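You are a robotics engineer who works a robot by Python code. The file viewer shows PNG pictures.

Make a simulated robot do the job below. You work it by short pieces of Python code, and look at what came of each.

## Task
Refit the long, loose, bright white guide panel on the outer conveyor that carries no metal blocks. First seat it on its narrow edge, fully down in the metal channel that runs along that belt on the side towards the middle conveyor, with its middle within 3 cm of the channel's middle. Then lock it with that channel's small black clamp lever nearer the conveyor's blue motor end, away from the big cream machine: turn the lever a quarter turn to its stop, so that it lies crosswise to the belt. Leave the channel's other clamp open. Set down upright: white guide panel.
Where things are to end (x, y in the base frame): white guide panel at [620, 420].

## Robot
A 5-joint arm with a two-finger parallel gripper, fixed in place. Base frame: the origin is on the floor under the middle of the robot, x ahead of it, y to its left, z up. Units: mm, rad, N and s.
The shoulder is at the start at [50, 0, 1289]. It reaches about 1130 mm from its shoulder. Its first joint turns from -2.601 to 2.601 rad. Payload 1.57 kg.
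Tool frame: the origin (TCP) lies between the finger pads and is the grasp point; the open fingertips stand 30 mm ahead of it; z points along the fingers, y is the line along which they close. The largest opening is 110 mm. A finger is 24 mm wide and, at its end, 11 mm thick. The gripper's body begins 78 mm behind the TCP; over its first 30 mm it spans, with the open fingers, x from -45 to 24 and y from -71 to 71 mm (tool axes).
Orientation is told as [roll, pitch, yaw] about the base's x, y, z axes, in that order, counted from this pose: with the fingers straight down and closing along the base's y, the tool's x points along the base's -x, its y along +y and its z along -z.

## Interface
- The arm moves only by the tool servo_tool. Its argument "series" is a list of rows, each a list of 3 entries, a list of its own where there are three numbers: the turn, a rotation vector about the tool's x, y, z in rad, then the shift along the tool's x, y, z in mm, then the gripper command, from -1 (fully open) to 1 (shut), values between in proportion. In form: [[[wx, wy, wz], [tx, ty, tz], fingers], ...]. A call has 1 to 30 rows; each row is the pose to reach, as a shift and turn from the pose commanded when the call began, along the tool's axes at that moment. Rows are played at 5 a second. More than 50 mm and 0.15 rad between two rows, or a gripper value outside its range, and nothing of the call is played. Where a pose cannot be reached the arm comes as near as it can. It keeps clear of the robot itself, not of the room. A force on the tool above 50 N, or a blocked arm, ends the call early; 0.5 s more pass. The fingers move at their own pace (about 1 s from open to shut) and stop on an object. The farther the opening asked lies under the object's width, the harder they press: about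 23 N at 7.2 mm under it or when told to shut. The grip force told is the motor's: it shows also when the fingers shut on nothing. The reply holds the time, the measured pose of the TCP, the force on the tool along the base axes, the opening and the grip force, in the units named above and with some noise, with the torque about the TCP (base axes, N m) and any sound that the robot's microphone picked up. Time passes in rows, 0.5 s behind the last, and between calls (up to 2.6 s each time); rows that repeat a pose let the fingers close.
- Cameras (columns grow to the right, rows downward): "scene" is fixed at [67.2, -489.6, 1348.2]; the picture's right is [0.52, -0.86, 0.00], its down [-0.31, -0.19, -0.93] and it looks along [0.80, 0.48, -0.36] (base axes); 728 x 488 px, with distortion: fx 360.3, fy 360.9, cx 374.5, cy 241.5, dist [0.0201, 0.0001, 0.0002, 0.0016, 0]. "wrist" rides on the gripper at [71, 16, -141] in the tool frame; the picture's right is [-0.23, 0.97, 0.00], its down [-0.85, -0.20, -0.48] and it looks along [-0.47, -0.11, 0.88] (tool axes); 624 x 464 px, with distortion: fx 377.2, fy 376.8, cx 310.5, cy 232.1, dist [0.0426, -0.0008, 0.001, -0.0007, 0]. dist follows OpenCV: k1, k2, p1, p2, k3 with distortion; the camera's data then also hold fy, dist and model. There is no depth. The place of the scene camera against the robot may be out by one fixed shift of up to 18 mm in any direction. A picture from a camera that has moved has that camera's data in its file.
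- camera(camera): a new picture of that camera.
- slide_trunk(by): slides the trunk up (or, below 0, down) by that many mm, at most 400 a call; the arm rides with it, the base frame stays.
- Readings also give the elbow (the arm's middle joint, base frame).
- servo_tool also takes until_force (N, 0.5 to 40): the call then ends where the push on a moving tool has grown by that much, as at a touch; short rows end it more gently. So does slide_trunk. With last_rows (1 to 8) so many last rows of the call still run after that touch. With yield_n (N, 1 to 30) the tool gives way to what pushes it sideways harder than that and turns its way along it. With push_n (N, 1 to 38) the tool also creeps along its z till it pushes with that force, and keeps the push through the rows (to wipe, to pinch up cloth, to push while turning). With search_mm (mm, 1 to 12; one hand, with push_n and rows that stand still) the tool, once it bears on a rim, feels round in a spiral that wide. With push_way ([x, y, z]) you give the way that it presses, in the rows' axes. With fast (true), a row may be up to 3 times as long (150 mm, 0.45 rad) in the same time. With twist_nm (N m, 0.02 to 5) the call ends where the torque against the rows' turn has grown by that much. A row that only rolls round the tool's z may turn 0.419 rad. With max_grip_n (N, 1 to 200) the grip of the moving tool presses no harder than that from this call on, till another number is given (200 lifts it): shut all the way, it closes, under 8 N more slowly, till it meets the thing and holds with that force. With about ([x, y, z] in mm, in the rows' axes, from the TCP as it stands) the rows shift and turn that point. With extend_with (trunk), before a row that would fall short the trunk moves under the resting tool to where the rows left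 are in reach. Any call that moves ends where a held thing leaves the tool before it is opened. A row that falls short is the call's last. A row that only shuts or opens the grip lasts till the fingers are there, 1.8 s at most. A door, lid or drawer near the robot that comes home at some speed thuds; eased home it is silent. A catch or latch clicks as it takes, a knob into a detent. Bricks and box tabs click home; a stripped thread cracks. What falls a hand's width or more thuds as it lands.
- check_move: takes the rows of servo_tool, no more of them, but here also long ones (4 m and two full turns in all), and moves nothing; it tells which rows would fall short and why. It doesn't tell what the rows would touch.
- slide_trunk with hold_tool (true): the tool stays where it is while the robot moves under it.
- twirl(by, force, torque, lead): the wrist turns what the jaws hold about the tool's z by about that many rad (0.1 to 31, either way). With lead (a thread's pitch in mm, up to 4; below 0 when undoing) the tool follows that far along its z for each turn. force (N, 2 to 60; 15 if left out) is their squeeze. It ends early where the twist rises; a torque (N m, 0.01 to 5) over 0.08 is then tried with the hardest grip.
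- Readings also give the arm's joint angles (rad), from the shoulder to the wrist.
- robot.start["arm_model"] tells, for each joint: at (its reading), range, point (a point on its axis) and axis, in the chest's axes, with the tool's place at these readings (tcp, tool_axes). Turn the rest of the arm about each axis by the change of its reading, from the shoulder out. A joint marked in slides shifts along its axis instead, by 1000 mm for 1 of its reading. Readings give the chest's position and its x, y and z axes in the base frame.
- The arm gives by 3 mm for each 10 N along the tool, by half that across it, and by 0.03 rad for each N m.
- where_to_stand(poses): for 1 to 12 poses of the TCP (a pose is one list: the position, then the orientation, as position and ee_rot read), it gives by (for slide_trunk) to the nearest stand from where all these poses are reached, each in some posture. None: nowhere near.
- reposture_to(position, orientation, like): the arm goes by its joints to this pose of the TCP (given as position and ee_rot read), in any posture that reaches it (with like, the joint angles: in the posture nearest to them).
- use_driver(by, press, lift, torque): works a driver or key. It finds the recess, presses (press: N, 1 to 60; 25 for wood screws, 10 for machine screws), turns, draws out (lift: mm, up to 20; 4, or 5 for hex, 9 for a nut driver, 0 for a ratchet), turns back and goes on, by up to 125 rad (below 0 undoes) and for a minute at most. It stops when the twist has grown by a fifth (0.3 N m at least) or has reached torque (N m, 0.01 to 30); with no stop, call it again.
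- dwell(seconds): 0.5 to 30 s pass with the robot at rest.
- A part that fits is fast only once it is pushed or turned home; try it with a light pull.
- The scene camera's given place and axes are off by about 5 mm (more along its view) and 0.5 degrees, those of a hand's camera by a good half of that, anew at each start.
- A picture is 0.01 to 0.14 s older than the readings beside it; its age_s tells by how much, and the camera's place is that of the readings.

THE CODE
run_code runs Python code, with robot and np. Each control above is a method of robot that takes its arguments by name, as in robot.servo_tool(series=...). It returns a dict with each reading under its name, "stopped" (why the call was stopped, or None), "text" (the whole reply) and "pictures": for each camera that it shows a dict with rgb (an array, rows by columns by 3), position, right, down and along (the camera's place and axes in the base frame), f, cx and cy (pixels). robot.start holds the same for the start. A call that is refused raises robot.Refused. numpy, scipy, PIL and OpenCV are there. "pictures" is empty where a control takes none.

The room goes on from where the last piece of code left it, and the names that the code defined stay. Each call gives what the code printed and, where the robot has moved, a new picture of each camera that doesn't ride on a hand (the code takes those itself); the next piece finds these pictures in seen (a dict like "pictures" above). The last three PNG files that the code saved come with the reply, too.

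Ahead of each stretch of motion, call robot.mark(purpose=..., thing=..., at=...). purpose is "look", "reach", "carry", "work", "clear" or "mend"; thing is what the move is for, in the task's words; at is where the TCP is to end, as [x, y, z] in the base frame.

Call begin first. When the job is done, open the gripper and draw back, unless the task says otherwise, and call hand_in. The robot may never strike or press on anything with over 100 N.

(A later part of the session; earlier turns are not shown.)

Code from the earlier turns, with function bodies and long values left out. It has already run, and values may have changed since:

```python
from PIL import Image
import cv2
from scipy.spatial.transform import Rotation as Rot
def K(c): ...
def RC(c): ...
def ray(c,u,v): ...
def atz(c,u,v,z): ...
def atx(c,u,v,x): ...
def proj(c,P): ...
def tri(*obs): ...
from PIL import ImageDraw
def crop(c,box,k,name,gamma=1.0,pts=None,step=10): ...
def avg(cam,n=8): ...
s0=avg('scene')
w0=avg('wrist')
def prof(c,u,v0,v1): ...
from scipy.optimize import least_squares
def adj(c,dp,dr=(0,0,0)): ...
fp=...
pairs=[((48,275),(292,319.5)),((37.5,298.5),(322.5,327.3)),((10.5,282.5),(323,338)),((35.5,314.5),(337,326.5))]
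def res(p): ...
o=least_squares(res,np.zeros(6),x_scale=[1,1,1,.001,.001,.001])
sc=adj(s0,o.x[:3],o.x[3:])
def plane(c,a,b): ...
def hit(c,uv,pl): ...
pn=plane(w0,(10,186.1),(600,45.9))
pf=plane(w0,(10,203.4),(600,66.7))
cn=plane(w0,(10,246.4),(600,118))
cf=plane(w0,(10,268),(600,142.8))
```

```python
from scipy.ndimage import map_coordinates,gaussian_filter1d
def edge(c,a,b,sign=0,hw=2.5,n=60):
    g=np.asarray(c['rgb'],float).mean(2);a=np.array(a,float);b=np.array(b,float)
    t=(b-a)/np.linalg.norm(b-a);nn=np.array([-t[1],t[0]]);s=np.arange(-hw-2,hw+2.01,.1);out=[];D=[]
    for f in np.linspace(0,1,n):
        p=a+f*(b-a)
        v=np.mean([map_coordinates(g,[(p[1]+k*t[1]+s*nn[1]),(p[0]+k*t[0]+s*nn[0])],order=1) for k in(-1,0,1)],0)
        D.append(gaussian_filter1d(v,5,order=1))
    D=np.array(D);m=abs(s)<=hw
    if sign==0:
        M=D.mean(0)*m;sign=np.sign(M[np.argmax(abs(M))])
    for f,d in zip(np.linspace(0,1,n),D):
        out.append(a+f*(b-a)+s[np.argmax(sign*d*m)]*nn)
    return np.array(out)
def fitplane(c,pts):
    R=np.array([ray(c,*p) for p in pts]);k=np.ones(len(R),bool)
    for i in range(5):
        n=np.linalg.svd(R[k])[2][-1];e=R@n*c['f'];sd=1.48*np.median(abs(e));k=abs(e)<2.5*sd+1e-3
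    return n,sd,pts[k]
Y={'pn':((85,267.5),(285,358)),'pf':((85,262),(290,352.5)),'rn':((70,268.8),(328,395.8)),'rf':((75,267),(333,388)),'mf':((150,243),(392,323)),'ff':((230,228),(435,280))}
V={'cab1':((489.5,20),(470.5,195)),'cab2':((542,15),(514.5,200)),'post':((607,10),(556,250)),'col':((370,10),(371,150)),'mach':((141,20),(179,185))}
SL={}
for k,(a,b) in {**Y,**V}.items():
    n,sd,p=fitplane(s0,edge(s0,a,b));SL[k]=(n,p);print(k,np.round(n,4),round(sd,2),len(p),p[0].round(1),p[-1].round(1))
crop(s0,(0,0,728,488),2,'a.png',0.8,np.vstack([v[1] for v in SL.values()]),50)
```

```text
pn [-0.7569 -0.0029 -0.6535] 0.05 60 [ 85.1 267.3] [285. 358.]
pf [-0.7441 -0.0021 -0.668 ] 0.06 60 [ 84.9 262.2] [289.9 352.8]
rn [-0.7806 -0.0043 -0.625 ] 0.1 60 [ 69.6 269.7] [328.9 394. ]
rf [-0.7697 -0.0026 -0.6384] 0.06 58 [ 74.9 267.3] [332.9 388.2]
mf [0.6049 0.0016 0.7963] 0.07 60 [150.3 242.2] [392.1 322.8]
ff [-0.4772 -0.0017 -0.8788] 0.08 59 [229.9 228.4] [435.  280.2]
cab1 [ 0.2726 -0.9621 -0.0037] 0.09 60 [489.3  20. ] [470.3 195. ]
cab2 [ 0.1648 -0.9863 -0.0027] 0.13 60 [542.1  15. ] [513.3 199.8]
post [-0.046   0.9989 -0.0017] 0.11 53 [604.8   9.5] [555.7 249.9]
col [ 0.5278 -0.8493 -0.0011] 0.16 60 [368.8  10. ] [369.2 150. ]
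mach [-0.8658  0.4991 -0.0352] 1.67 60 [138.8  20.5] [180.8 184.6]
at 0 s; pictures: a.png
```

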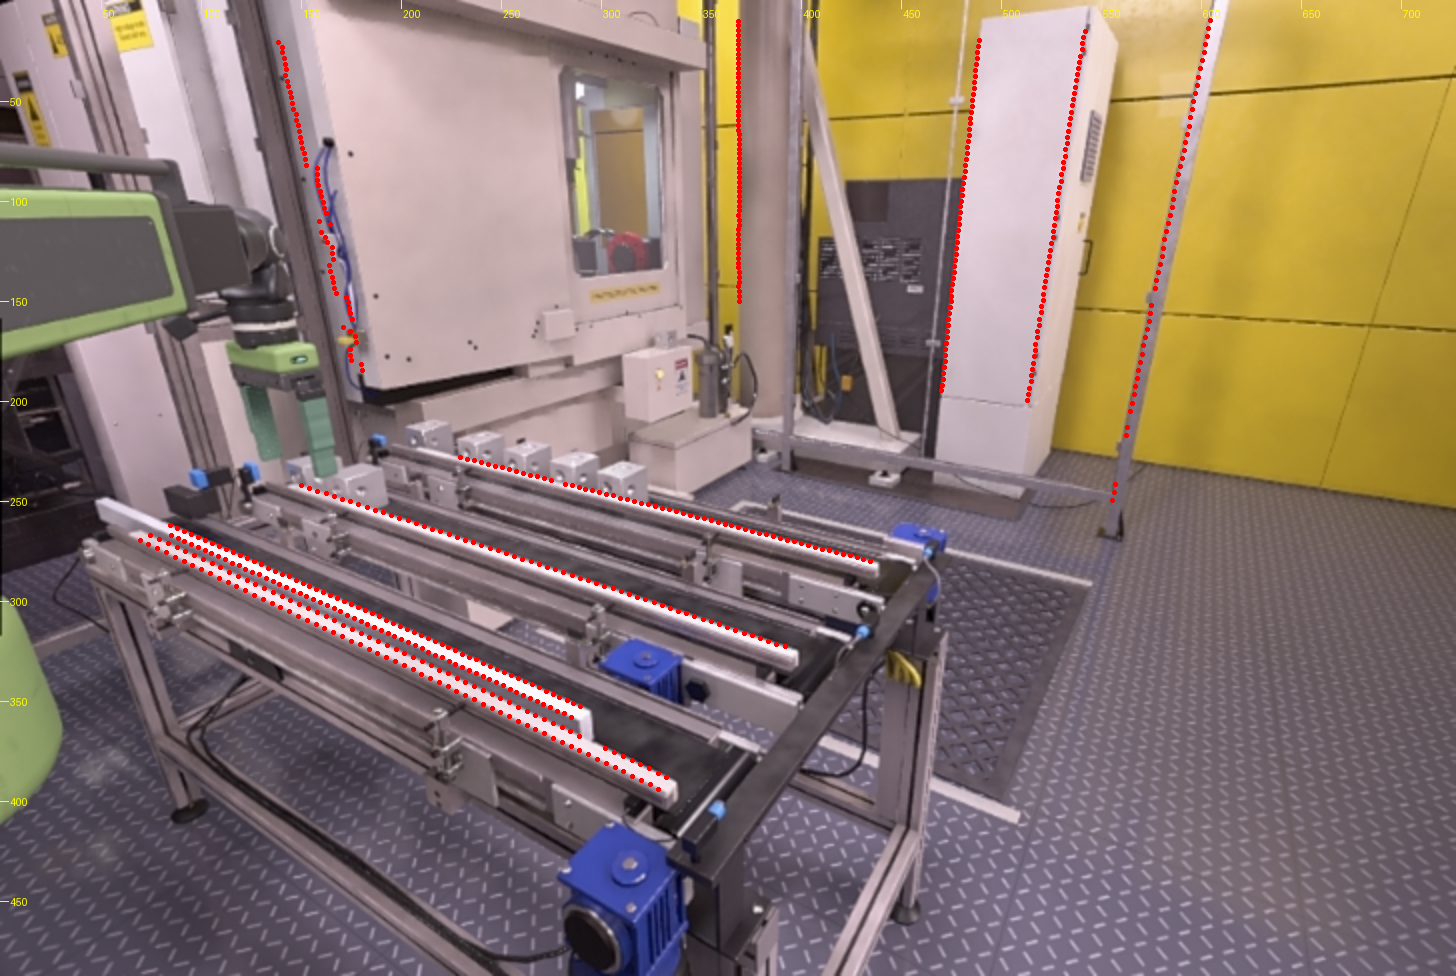

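```python
WY={'pn':((10,186.1),(600,45.9)),'pf':((10,203.4),(600,66.7)),'cn':((10,246.4),(600,118)),'cf':((215,225),(600,142.8)),'rf':((10,166.7),(600,23)),'rn':((60,137),(600,1.7))}
WL={}
for k,(a,b) in WY.items():
    n,sd,p=fitplane(w0,edge(w0,a,b,sign=1 if k[1]=='n' else -1,hw=2));WL[k]=(n,p);print(k,np.round(n,4),round(sd,2),len(p))
def res(p):
    c=adj(s0,p[:3],p[3:6]);w=adj(w0,p[6:9],p[9:12]);r=[];d=np.array([-p[12],1,0])
    for P,uv in fp: r+=list((proj(c,P)[0]-uv)/0.7)
    for a,b in pairs:
        P,e=tri((w,*a),(c,*b))
        r+=list((proj(w,P)[0]-a)/.7)+list((proj(c,P)[0]-b)/.7)
    for k,(n,_) in SL.items():
        n=Rot.from_rotvec(p[3:6]).apply(n)
        if k in Y: r.append(n@d/0.0007)
        elif k!='mach': r.append(n[2]/0.002)
    for k,(n,_) in WL.items(): r.append(Rot.from_rotvec(p[9:12]).apply(n)@d/0.001)
    return np.r_[r,p[:3]/12,p[3:6]/0.006,p[6:9]/2,p[9:12]/0.003,p[12]/0.005]
o=least_squares(res,np.zeros(13),x_scale=[1,1,1,.001,.001,.001]*2+[.001]);print(o.x.round(4),np.round(o.fun,1))
sc=adj(s0,o.x[:3],o.x[3:6]);wc=adj(w0,o.x[6:9],o.x[9:12])
for a,b in pairs: print(tri((wc,*a),(sc,*b)))
PL={k:(Rot.from_rotvec(o.x[9:12]).apply(n),wc['position']) for k,(n,_) in WL.items()}
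for k in('pn','pf','rn','rf'): print(k,hit(sc,SL[k][1][0],PL[k]).round(1),hit(sc,SL[k][1][-1],PL[k]).round(1))
print('near edge',hit(sc,(289,360),PL['pn']),hit(sc,(47.5,250.2),PL['pn']))
print('far edge',hit(sc,(294.5,354.8),PL['pf']),hit(sc,(53,248.1),PL['pf']))
print('chan',hit(sc,(250,324.4),PL['cn']),hit(sc,(250,316.8),PL['cf']),hit(sc,(353.5,369.5),PL['cn']),hit(sc,(360,362.5),PL['cf']))
print('panel bottom',atx(sc,296,370,541),'lever2',atx(sc,144,263,634),'chan far end',atx(sc,102,257,634))
```

```text
pn [-0.9804  0.0023 -0.1969] 0.35 60
pf [-0.9706  0.0024 -0.2406] 0.08 60
cn [-0.9366  0.0019 -0.3505] 0.08 53
cf [-0.9149  0.0018 -0.4036] 0.12 50
rf [-0.9888  0.003  -0.1493] 0.73 60
rn [-0.9944  0.0046 -0.1057] 1.05 60
[ 9.39660e+00 -1.71000e+00 -1.73522e+01 -1.50000e-03  8.00000e-04
 -6.70000e-03  2.55140e+00 -6.95100e-01  2.17970e+00  1.10000e-03
 -3.40000e-03  1.60000e-03 -1.50000e-03] [ 0.8  0.5 -0.5 -0.9  0.4  0.   0.2 -0.6 -0.1  0.4 -0.2  0.2 -0.1  0.1
 -0.1  0.  -0.  -0.  -0.  -0.  -0.2  0.6 -0.2  0.3  0.1  1.1 -1.6  0.6
 -0.5 -0.7 -1.3 -0.7 -1.6 -0.1 -0.5 -0.3 -0.6 -0.6  0.1  1.7  0.8 -0.1
 -1.4 -0.2  0.1 -1.1  1.3 -0.3  1.1  0.4 -1.1  0.5 -0.3]
(array([637.65956274,  82.98236275, 815.70205049]), [array([-0.1,  0.3]), array([-0.1,  0.1])])
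(array([682.28658182,  22.70268422, 787.4063565 ]), [array([-0. ,  0.1]), array([-0.,  0.])])
(array([653.72002597,  -1.18051191, 781.74218675]), [array([-0., -0.]), array([-0., -0.])])
(array([710.62208764,  -1.93824841, 781.18986587]), [array([-0.1,  0.4]), array([-0.1,  0.2])])
pn [528.9 897.4 808.3] [528.1   2.5 807.9]
pf [546.7 940.  810.1] [546.    5.1 808.4]
rn [493.2 914.5 810.3] [ 489.5 -146.8  814.2]
rf [509.5 918.1 811.5] [ 507.9 -142.3  810.9]
near edge [528.19945074  -8.9282713  807.32612095] [ 528.7027842  1176.44545619  810.34013635]
far edge [545.96915771  -8.60426715 808.58053387] [ 546.58751697 1180.20116788  811.52993197]
chan [607.17401129 206.95773757 776.48081297] [637.54972337 242.27100918 771.14208603] [ 608.70179608 -121.89256706  771.7182079 ] [ 638.2824584  -120.02573564  768.84072479]
panel bottom [541.         -13.86384859 773.12056644] lever2 [634.         738.46274619 819.53241018] chan far end [ 634.         1038.14412666  774.00856415]
at 0 s; pictures: none, as the robot has not moved
```

```python
R0=np.diag([-1.,1,-1])
def RT(e): return Rot.from_euler('xyz',e).as_matrix()@R0
def G(w): return float(np.clip(1-2*w/110,-1,1))
def mkrows(p0,e0,L):
    Ra=RT(e0)
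    return [[Rot.from_matrix(Ra.T@RT(e)).as_rotvec().tolist(),(Ra.T@(np.array(p,float)-p0)).tolist(),g] for p,e,g in L]
def seg(p0,e0,g0,p1,e1,g1,n):
    L=[]
    for i in range(1,n+1):
        t=i/n;s=t*t*(3-2*t)
        L.append((np.array(p0)+s*(np.array(p1)-p0),np.array(e0)+s*(np.array(e1)-e0),g0+s*(g1-g0)))
    return L
p0=np.array([519.4,429.9,1051.3]);e0=np.zeros(3);H=-np.pi/2
rows=mkrows(p0,e0,seg(p0,e0,-1,[536,588,900],[0,0,H],G(30),18))
print(robot.check_move(series=rows)['text'])
for z in(900,850,815): print(robot.where_to_stand(poses=[[536,588,z,0,0,H],[620,420,z,0,0,H],[637,90,z,0,0,H]])['text'])
for n,uv,z in [('blk bottom',(95,259),772),('blk bottom r',(109,255),772),('plate',(378,374.5),772),('bar',(385,378),790),('bar',(385,378),772),('rail end',(337,391),811),('rail far',(54,262),811)]: print(n,atz(sc,*uv,z).round())
```

```text
would fall short: row 2, 3, 4, 5, 6, 7, 8, 9, 10, 11, 12, 13, 14, 15, 16, 17, 18 (row 2: the arm can't take that pose from this posture; short by 6.0 mm and 0.035 rad; the last pose is in reach with the trunk moved by -150.0 mm; with extend_with the robot looks for a place from which the rows are in reach)
by: None
by: -200.0
by: None
blk bottom [ 614. 1045.  772.]
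blk bottom r [ 659. 1042.  772.]
plate [ 623. -177.  772.]
bar [ 604. -205.  790.]
bar [ 621. -195.  772.]
rail end [ 506. -153.  811.]
rail far [ 494. 1028.  811.]
at 0 s; pictures: scene
```

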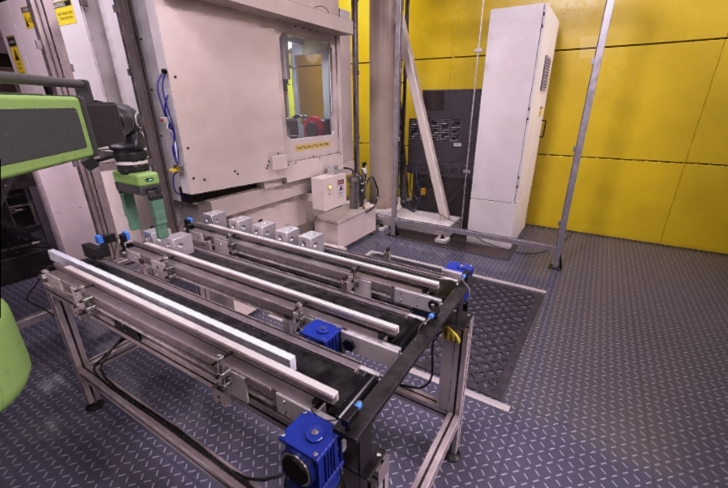

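```python
def show(r): print({k:r[k] for k in('time','position','ee_rot','force','torque','grip_width','finger_force','joint angles','chest position','stopped') if k in r}, [l for l in r['text'].split('\n') if 'sound' in l or 'mean' in l])
rows=mkrows(p0,e0,seg(p0,e0,-1,[536,588,p0[2]],[0,0,H],G(30),17))
ck=robot.check_move(series=rows)['text'];print(ck)
if 'would fall short' not in ck:
    robot.mark(purpose='reach',thing='white guide panel',at=[536,588,880])
    r=robot.servo_tool(series=rows);show(r);r1=r
    w1=avg('wrist',4);s1=avg('scene',4)
    r=robot.slide_trunk(by=-170);show(r);r2=r
    w2=avg('wrist');s2=avg('scene')
    crop(w1,(0,0,624,464),2,'a.png',1,None,50);crop(w2,(0,0,624,464),2,'b.png',1,None,50);crop(s2,(60,190,220,330),8,'c.png',.8)
```

```text
every row is in reach
{'time': 3.9, 'position': [534.8, 588.7, 1050.5], 'ee_rot': [-0.002, -0.004, -1.57], 'force': [-0.8, 0.1, -0.9], 'torque': [0.01, -0.04, 0.02], 'grip_width': 30.1, 'finger_force': 0.0, 'joint angles': [-0.881, 0.0, 0.0, 0.243, -0.002, -1.573, 2.449], 'chest position': [-0.8, 0.0, 1289.0], 'stopped': None} []
{'time': 6.3, 'position': [535.8, 587.2, 880.5], 'ee_rot': [0.001, -0.003, -1.569], 'force': [0.8, -0.4, -0.3], 'torque': [0.01, -0.04, 0.02], 'grip_width': 30.1, 'finger_force': 0.0, 'joint angles': [-0.881, 0.0, 0.0, 0.243, -0.002, -1.573, 2.449], 'chest position': [-2.0, -0.2, 1119.4], 'stopped': None} []
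at 6 s; pictures: scene, a.png, b.png, c.png
```

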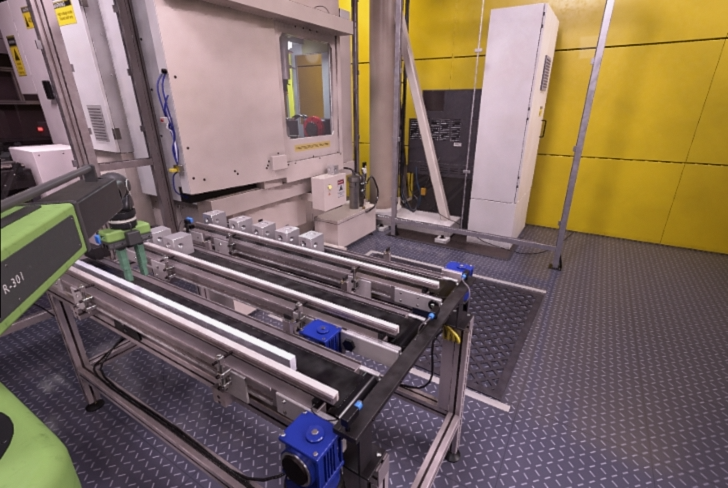

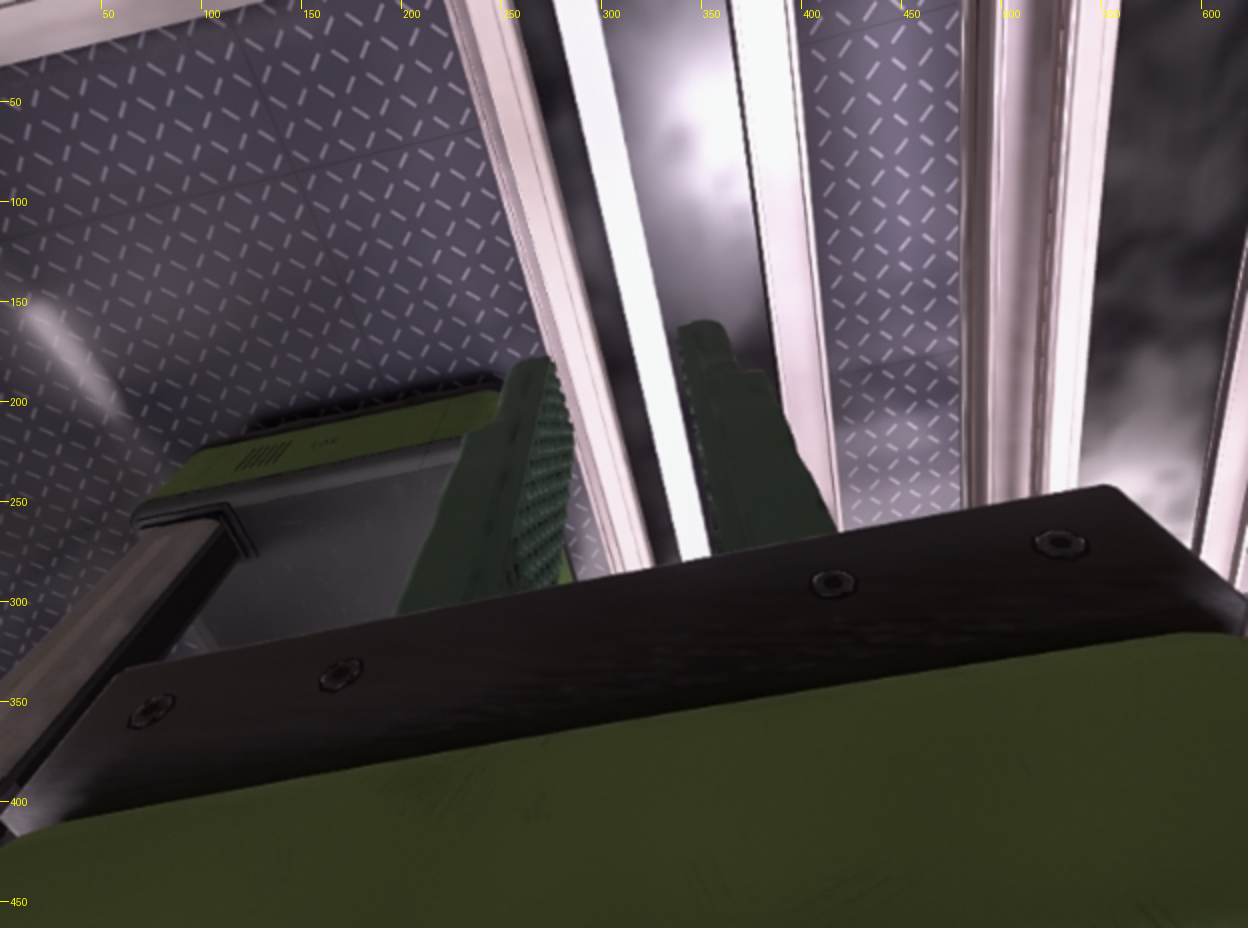

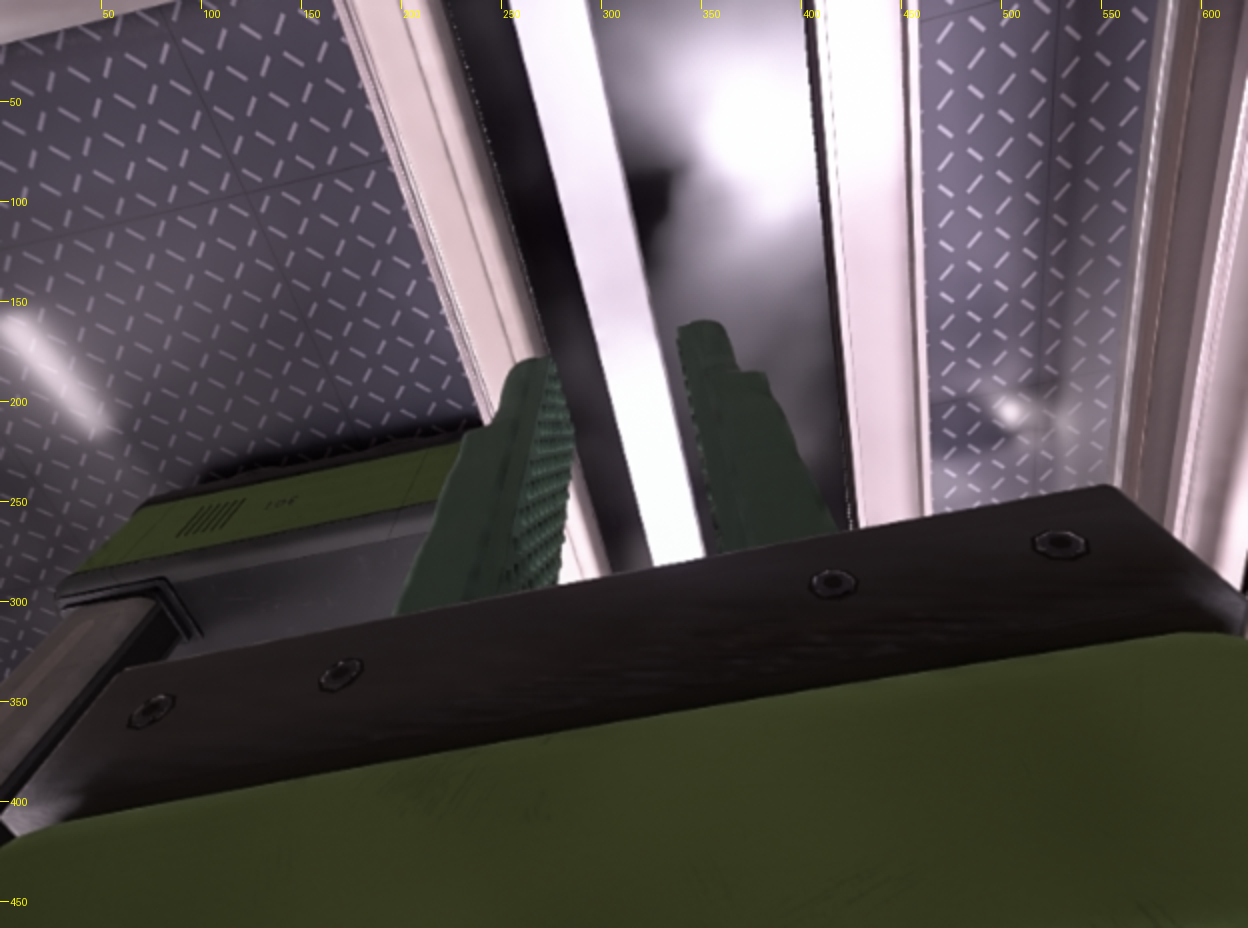

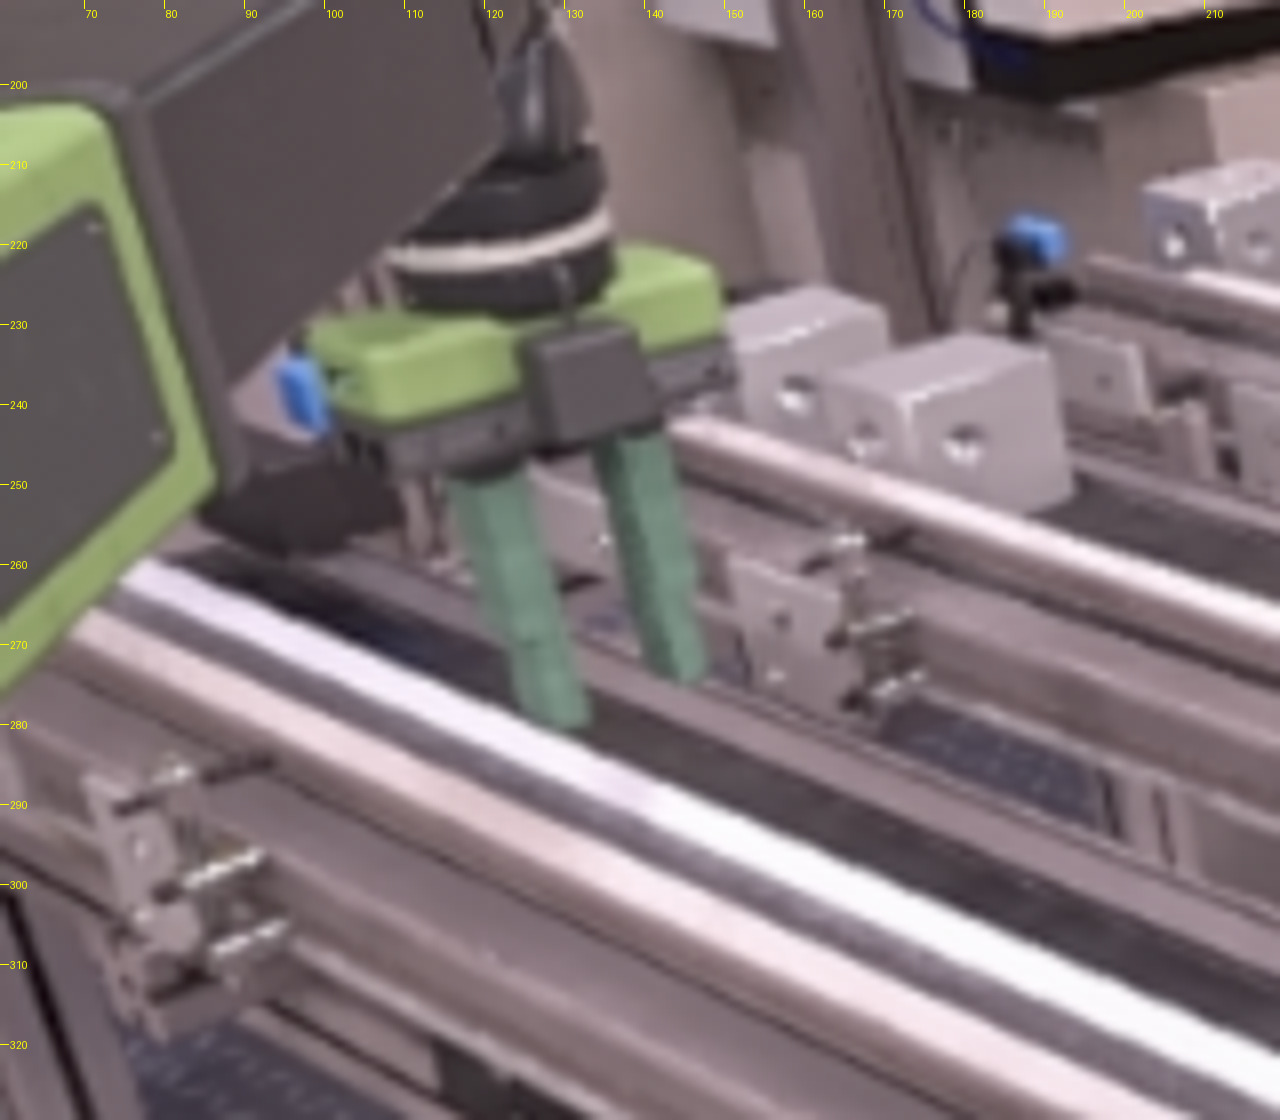

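```python
def profh(c,v,u0,u1):
    g=c['rgb'][v-1:v+2,u0:u1].mean((0,2));print(v,' '.join(f'{u0+i}:{int(x)}' for i,x in enumerate(g)))
profh(w2,10,205,302);profh(w2,10,396,465);profh(w2,150,250,330);profh(w2,240,415,470)
profh(w1,10,250,305);profh(w1,10,358,402);profh(w1,250,310,355);profh(w1,190,380,416)
crop(w2,(230,140,480,290),6,'a.png',1.0)
crop(w0,(400,125,520,225),8,'b.png',.7)
crop(w0,(140,180,260,280),8,'c.png',.7)
```

```text
10 205:221 206:223 207:223 208:222 209:223 210:221 211:214 212:204 213:192 214:179 215:161 216:134 217:110 218:100 219:92 220:87 221:86 222:81 223:64 224:47 225:38 226:37 227:35 228:35 229:35 230:36 231:37 232:38 233:39 234:40 235:41 236:42 237:42 238:44 239:45 240:45 241:45 242:46 243:46 244:46 245:47 246:46 247:45 248:44 249:43 250:42 251:40 252:38 253:37 254:35 255:33 256:95 257:207 258:247 259:250 260:249 261:249 262:249 263:249 264:249 265:249 266:250 267:250 268:250 269:250 270:251 271:251 272:251 273:252 274:252 275:252 276:252 277:252 278:252 279:253 280:253 281:253 282:253 283:253 284:253 285:253 286:253 287:253 288:254 289:254 290:254 291:254 292:254 293:247 294:196 295:143 296:115 297:103 298:103 299:105 300:107 301:109
10 396:203 397:202 398:201 399:199 400:202 401:195 402:88 403:37 404:50 405:55 406:58 407:112 408:212 409:253 410:254 411:252 412:226 413:236 414:254 415:254 416:254 417:254 418:254 419:254 420:254 421:254 422:254 423:254 424:254 425:254 426:254 427:254 428:254 429:254 430:254 431:254 432:254 433:254 434:254 435:254 436:254 437:254 438:254 439:254 440:254 441:254 442:254 443:253 444:253 445:252 446:249 447:246 448:244 449:239 450:162 451:102 452:90 453:124 454:229 455:250 456:249 457:250 458:241 459:149 460:113 461:116 462:117 463:117 464:117
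150 250:213 251:208 252:206 253:205 254:201 255:187 256:172 257:158 258:136 259:109 260:94 261:91 262:86 263:82 264:72 265:59 266:60 267:51 268:26 269:19 270:20 271:20 272:20 273:21 274:22 275:23 276:24 277:25 278:25 279:27 280:28 281:29 282:29 283:30 284:31 285:31 286:30 287:30 288:29 289:28 290:26 291:24 292:85 293:192 294:234 295:234 296:232 297:231 298:231 299:230 300:230 301:230 302:230 303:229 304:229 305:229 306:228 307:228 308:228 309:228 310:228 311:228 312:229 313:229 314:229 315:230 316:230 317:230 318:231 319:231 320:231 321:232 322:228 323:199 324:132 325:99 326:84 327:81 328:82 329:84
240 415:37 416:37 417:36 418:35 419:34 420:32 421:34 422:49 423:41 424:35 425:39 426:59 427:145 428:222 429:228 430:223 431:212 432:215 433:217 434:217 435:217 436:217 437:218 438:218 439:219 440:220 441:221 442:221 443:222 444:222 445:223 446:224 447:225 448:224 449:223 450:220 451:215 452:209 453:201 454:192 455:182 456:174 457:169 458:163 459:121 460:117 461:161 462:224 463:232 464:228 465:183 466:154 467:154 468:156 469:155
10 250:212 251:218 252:217 253:213 254:196 255:170 256:131 257:114 258:106 259:65 260:45 261:45 262:47 263:49 264:50 265:52 266:53 267:54 268:54 269:54 270:54 271:53 272:51 273:49 274:47 275:45 276:41 277:34 278:90 279:204 280:244 281:246 282:245 283:245 284:245 285:245 286:245 287:245 288:245 289:245 290:246 291:246 292:246 293:246 294:246 295:246 296:246 297:247 298:247 299:232 300:167 301:101 302:90 303:94 304:96
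10 358:184 359:185 360:186 361:186 362:187 363:175 364:91 365:49 366:111 367:232 368:248 369:240 370:243 371:248 372:248 373:248 374:248 375:248 376:248 377:248 378:248 379:248 380:248 381:248 382:248 383:248 384:248 385:248 386:248 387:248 388:248 389:248 390:248 391:248 392:232 393:144 394:197 395:246 396:240 397:153 398:82 399:74 400:77 401:77
250 310:238 311:229 312:220 313:233 314:239 315:237 316:217 317:172 318:127 319:85 320:43 321:34 322:36 323:37 324:39 325:40 326:41 327:43 328:44 329:45 330:47 331:47 332:46 333:91 334:190 335:242 336:246 337:245 338:245 339:245 340:245 341:245 342:245 343:245 344:245 345:245 346:245 347:246 348:240 349:181 350:86 351:40 352:38 353:41 354:49
190 380:40 381:42 382:43 383:44 384:46 385:42 386:42 387:37 388:32 389:88 390:184 391:226 392:205 393:214 394:216 395:214 396:214 397:214 398:215 399:216 400:216 401:216 402:216 403:216 404:215 405:213 406:210 407:206 408:203 409:198 410:162 411:160 412:222 413:214 414:141 415:82
at 6 s; pictures: a.png, b.png, c.png
```

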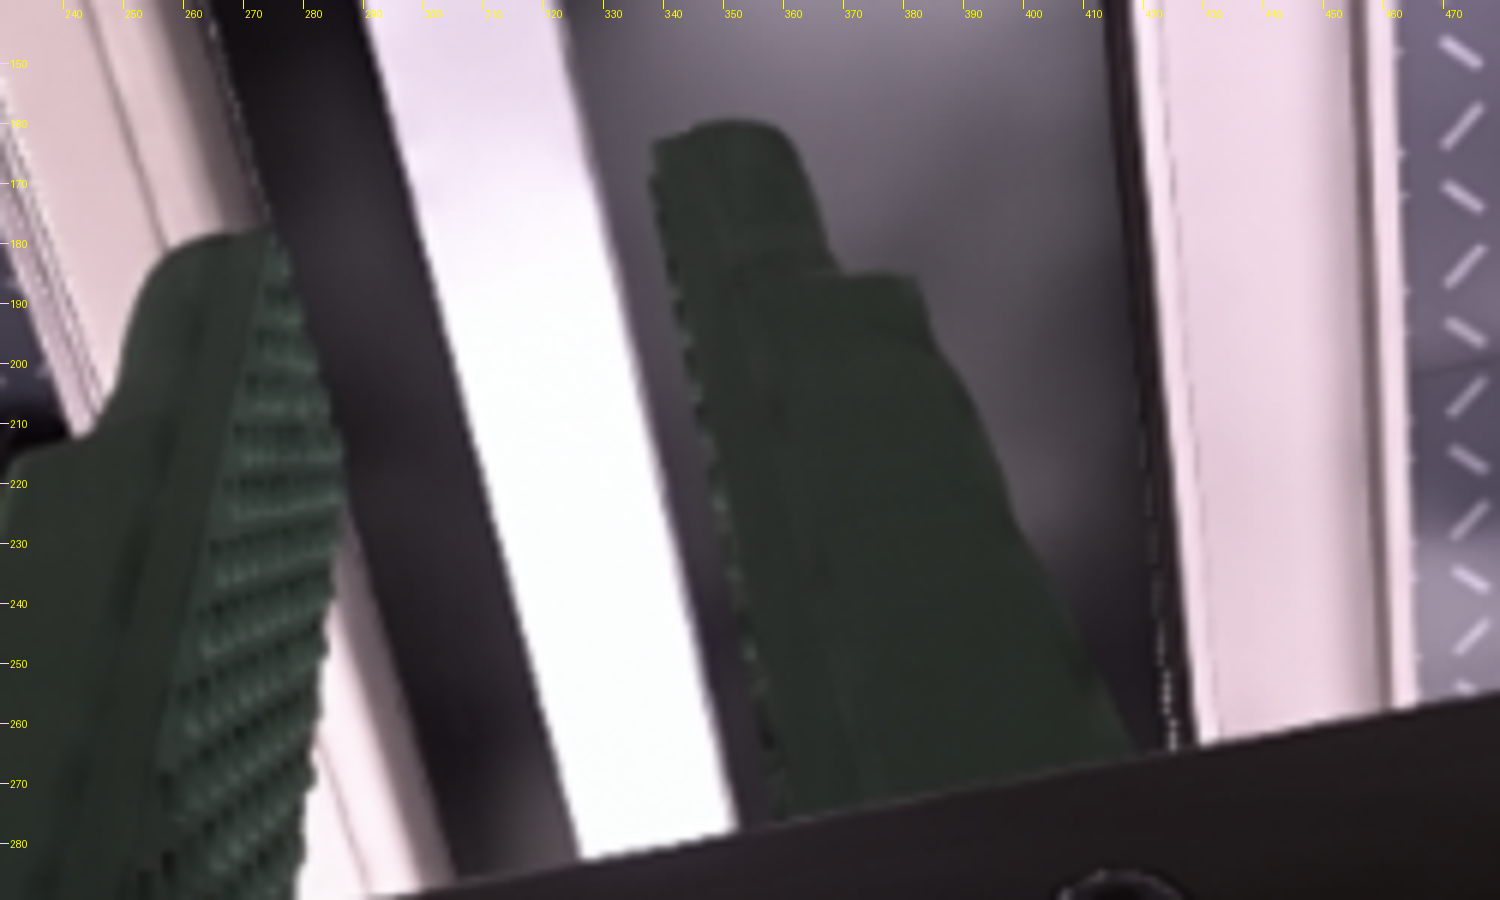

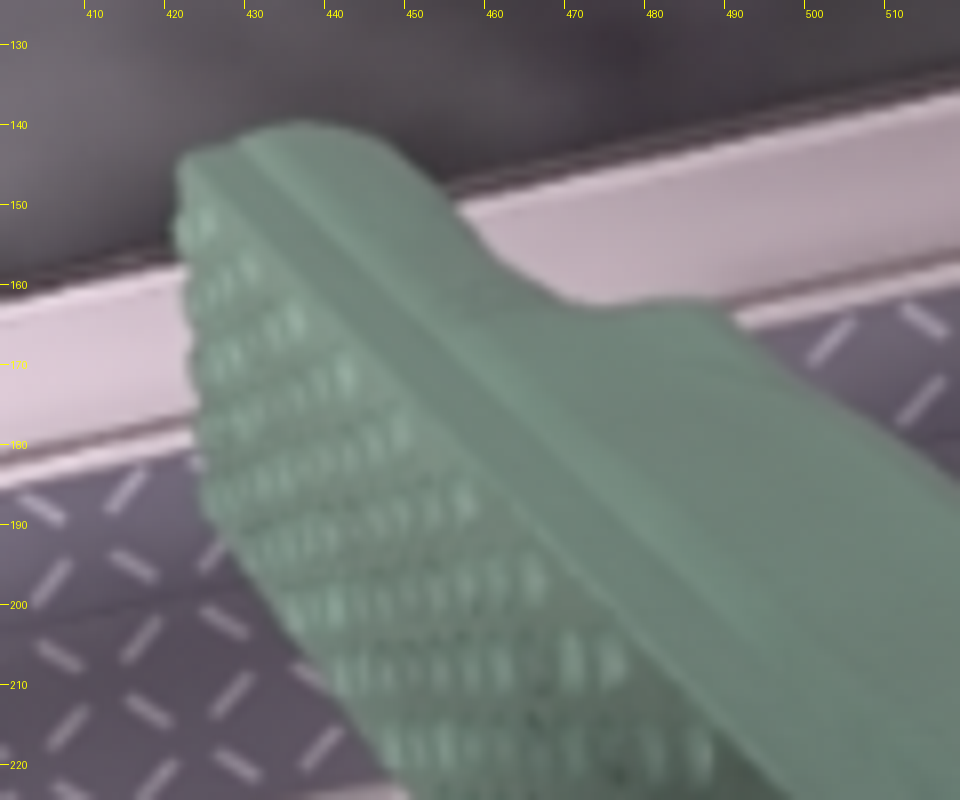

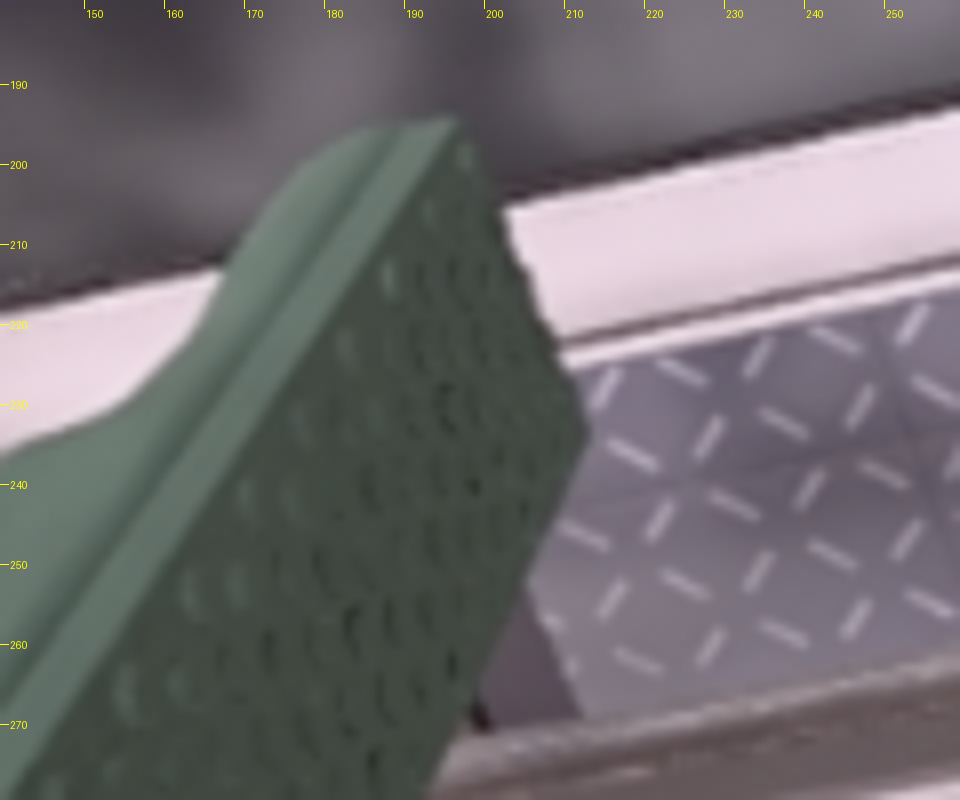

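```python
def fit2(c,a,b,sign,hw=2):
    n,sd,p=fitplane(c,edge(c,a,b,sign=sign,hw=hw))
    out=[]
    for q in(p[0],p[-1]):
        d=ray(c,*q);d-=n*(n@d);out.append(proj(c,np.array(c['position'])+500*d)[0])
    return np.array(out),sd
OBS=[]  # (view, line, pts)
views={'w0':w0,'w1':w1,'w2':w2,'s':s0}
def add(v,k,a,b,sign,hw=2):
    p,sd=fit2(views[v],a,b,sign,hw);OBS.append((v,k,p));print(v,k,p.round(1).tolist(),round(sd,2))
for k in('pn','pf','cn','cf'): add('w0',k,*WY[k],1 if k[1]=='n' else -1)
add('w0','rf',(400,74),(600,23),-1);add('w0','rf',(10,166.7),(200,123.5),-1)
# going down the picture, the normal points to -u
add('w2','pn',(256.4,10),(325.3,278),-1);add('w2','pf',(294.3,10),(351.3,274),1);add('w2','cn',(407.4,10),(427,240),-1);add('w2','cf',(458.7,10),(464.8,240),1);add('w2','rf',(223,10),(267.3,150),1)
add('w1','pn',(278.4,10),(333.5,250),-1);add('w1','pf',(300,10),(349.4,250),1);add('w1','cn',(366.3,10),(389.4,190),-1);add('w1','cf',(396.9,10),(413.9,190),1)
add('s','pn',*Y['pn'],0);add('s','pf',*Y['pf'],0)
LN=['pn','pf','cn','cf','rf']
# camera in the tool frame
wt=dict(w0);Rt=RT([0,0,0]);wt['position']=np.array([71.,16,-141])
for k in('right','down','along'): wt[k]=Rt.T@w0[k]
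print(Rt.T@(w0['position']-[518.5,430.3,1051.1]), RT([0,0,H]).T@(w2['position']-[535.3,588,880.5]),[ (RT([0,0,H]).T@w2[k]).round(4) for k in('right','down','along')],[wt[k].round(4) for k in('right','down','along')])
def wadj(c,m,extra=np.zeros(6)):
    R=RC(c).T;return adj(c,R@m[:3]+extra[:3],R@m[3:]+extra[3:])
tips=[(-55,(196.6,194.3)),(55,(421.6,144)),(-15,(276.3,176.8)),(15,(338,162.7))]
fp2=fp+[([535.3-20.5,588-11,850.5],(131.3,280.3)),([535.3+20.5,588-11,850.5],(145.8,275.2))]
def unpack(p):
    V_={'s':adj(s0,p[:3],p[3:6])}
    for i,k in enumerate([k for k in views if k!='s']): V_[k]=wadj(views[k],p[6:12],p[25+6*i:31+6*i])
    return V_
MP=[[('w0',a),('s',b)] for a,b in pairs]
def res(p):
    V_=unpack(p);c=V_['s'];r=[];d=np.array([-p[12],1,0])
    for P,uv in fp2: r+=list((proj(c,P)[0]-uv)/0.7)
    for m in MP:
        P,e=tri(*[(V_[v],*a) for v,a in m])
        for v,a in m: r+=list((proj(V_[v],P)[0]-a)/.7)
    for k,(n,_) in SL.items():
        n=Rot.from_rotvec(p[3:6]).apply(n)
        if k in Y: r.append(n@d/0.001)
        elif k!='mach': r.append(n[2]/0.002)
    for v,k,pts in OBS:
        i=LN.index(k);P=np.array([p[13+2*i],500,p[14+2*i]]);c=V_[v];n=np.cross(P-c['position'],d);n/=np.linalg.norm(n)
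        r+=[n@ray(c,*q)*c['f']/(0.4 if k!='rf' else 1.5) for q in pts]
    w=wadj(wt,p[6:12])
    for y,uv in tips: r+=list((proj(w,[p[23],y,p[24]])[0]-uv)/1.0)
    ex=p[25:].reshape(-1,6)
    return np.r_[r,p[:3]/12,p[3:6]/0.006,p[6:9]/2.5,p[9:12]/0.004,p[12]/0.005,(p[23]-11)/1.5,(p[24]-29.5)/1,(ex[:,:3]/.6).ravel(),(ex[:,3:]/.001).ravel(),(p[14]-p[16])/.3,(p[18]-p[20])/.3]
x0=np.r_[np.zeros(13),528,809,546,809,607,775,637,775,508,811,11,30,np.zeros(18)]
o=least_squares(res,x0,x_scale='jac');np.set_printoptions(suppress=True,linewidth=160);print(o.x[:25].round(4),np.round(o.fun,1))
print(np.sqrt(np.diag(np.linalg.inv(o.jac.T@o.jac)))[:25].round(4))
VV=unpack(o.x);sc=VV['s'];M=o.x[6:12]
xn,zn,xf,zf=o.x[13:17]
print(atx(sc,289,360,xn),atx(sc,47.5,250.2,xn),atx(sc,294.5,354.8,xf),atx(sc,53,248.1,xf),atz(sc,47.5,250.2,zn),atz(sc,53,248.1,zn))
print(tri((VV['w0'],48,275),(sc,292,319.5)))
w=wadj(wt,M)
for uv in [(421.6,144),(448,143),(460,156),(470,162),(487,162),(500,173)]: print(uv,atx(w,*uv,11).round(1))
```

```text
w0 pn [[9.8, 185.8], [600.0, 45.5]] 0.35
w0 pf [[9.9, 203.3], [600.0, 66.5]] 0.08
w0 cn [[10.0, 246.6], [600.0, 117.9]] 0.08
w0 cf [[214.9, 224.6], [600.0, 142.7]] 0.12
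w0 rf [[400.2, 74.7], [600.1, 23.1]] 0.05
w0 rf [[10.0, 166.8], [199.9, 123.4]] 0.06
w2 pn [[256.5, 10.0], [325.2, 278.0]] 0.08
w2 pf [[294.0, 10.1], [351.3, 274.0]] 0.2
w2 cn [[407.4, 10.0], [427.0, 240.0]] 0.09
w2 cf [[458.6, 10.0], [465.0, 236.1]] 0.1
w2 rf [[222.5, 10.2], [268.2, 149.7]] 0.77
w1 pn [[278.5, 10.0], [333.5, 250.0]] 0.07
w1 pf [[300.4, 14.2], [349.4, 250.0]] 0.12
w1 cn [[366.4, 10.0], [389.4, 190.0]] 0.1
w1 cf [[397.0, 10.0], [413.8, 190.1]] 0.08
s pn [[85.1, 267.3], [285.0, 358.0]] 0.05
s pf [[85.0, 262.1], [289.9, 352.7]] 0.06
[  71.3   17.4 -140. ] [  71.3   17.5 -141.3] [array([-2.233e-01,  9.748e-01, -7.000e-04]), array([-0.8543, -0.1961, -0.4814]), array([-0.4694, -0.1069,  0.8765])] [array([-2.282e-01,  9.737e-01,  8.000e-04]), array([-0.8551, -0.2   , -0.4784]), array([-0.4656, -0.1099,  0.8782])]
[ 10.2477  -3.4119 -16.0769  -0.0016   0.002   -0.005   -0.1996   2.5411  -1.3668  -0.0033   0.0036  -0.0012   0.0003 527.8432 808.2507 545.9473 808.2733
 606.4991 777.4794 634.2917 777.4748 510.9444 797.4134  10.6466  29.2274] [ 1.1  0.6 -0.2 -0.8  0.9  0.1  0.6 -0.6 -0.9  0.1 -0.5 -0.7 -0.1  0.5 -0.2  0.2 -0.1  0.1 -0.1  0.  -0.  -0.  -0.  -0.  -0.2  0.6 -0.2  0.3  0.1  0.7 -1.1
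  0.4 -0.3 -0.5 -1.4 -0.7 -1.6 -0.4 -0.  -0.1 -0.1  0.1  0.  -0.1  0.2  0.1  0.   0.1 -0.1 -0.   0.2  0.1 -1.   1.3  0.2  0.1 -0.5  0.1 -1.4  1.4  0.6 -1.1
 -0.1 -0.1  0.4 -0.8  0.7 -0.3 -0.  -0.1  0.4  0.1  0.8 -0.4  0.6 -0.  -0.4 -0.1 -1.1  0.4  0.9 -0.3 -1.3 -0.3  0.3 -0.8 -0.1  1.  -0.5 -0.8  0.9 -0.3  0.1
 -0.2 -0.3  0.2 -0.1  0.2  0.9  0.  -0.1 -0.7 -0.   0.3 -0.3 -0.2  0.2 -0.  -0.6  1.1 -0.   0.2 -1.  -0.1  0. ]
[3.7007 5.9176 3.1846 0.0011 0.003  0.0025 0.5784 1.1219 1.1464 0.0027 0.0026 0.0023 0.0024 0.5878 1.5967 0.599  1.6009 0.9365 2.7349 1.1526 2.7338 0.8296
 3.6999 0.9181 0.8905]
[527.84316242  -9.73555905 807.75061777] [ 527.84316242 1181.49239348  808.96054881] [545.94726103  -9.04642995 808.62084822] [ 545.94726103 1185.86067627  809.95542827] [ 528.45424057 1183.76429275  808.25074315] [ 547.47673934 1191.34157684  808.25074315]
(array([637.75895837,  82.9698948 , 815.46775247]), [array([-0.1,  0.3]), array([-0.1,  0.1])])
(421.6, 144) [11.  54.5 28.4]
(448, 143) [11.  64.3 21.8]
(460, 156) [11.  63.3  3.8]
(470, 162) [11.  64.2 -4.4]
(487, 162) [11.  69.1 -7.8]
(500, 173) [ 11.   68.7 -19.4]
at 6 s; pictures: none, as the robot has not moved
```

```python
eH=np.array([0,0,H])
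def rel(L,e=None):
    e=eH if e is None else e
    return mkrows(np.zeros(3),e,[(d,e+np.array([0,0,a]),g) for d,a,g in L])
robot.mark(purpose='reach',thing='white guide panel',at=[537,587.5,813])
r=robot.servo_tool(series=rel([([1,-.3,0],0,G(25)),([1.9,-.5,0],0,G(25))]));show(r)
r=robot.slide_trunk(by=-67.5,until_force=8);show(r)
w3=avg('wrist');s3=avg('scene')
crop(w3,(0,0,624,464),2,'b.png',.8,None,50);crop(s3,(60,220,220,340),8,'c.png',.8)
```

```text
{'time': 6.9, 'position': [537.2, 586.9, 880.5], 'ee_rot': [0.001, -0.003, -1.569], 'force': [-0.8, 1.1, 0.2], 'torque': [-0.04, 0.02, 0.02], 'grip_width': 25.2, 'finger_force': 0.0, 'joint angles': [-0.88, 0.0, 0.0, 0.244, -0.002, -1.573, 2.447], 'chest position': [-2.0, -0.1, 1119.3], 'stopped': None} []
{'time': 11.6, 'position': [537.1, 586.5, 814.1], 'ee_rot': [0.001, -0.003, -1.569], 'force': [-0.6, 0.1, 0.2], 'torque': [-0.03, -0.01, -0.01], 'grip_width': 25.2, 'finger_force': 0.0, 'joint angles': [-0.88, 0.0, 0.0, 0.244, -0.002, -1.573, 2.447], 'chest position': [-0.4, -0.0, 1052.1], 'stopped': None} []
at 12 s; pictures: scene, b.png, c.png
```

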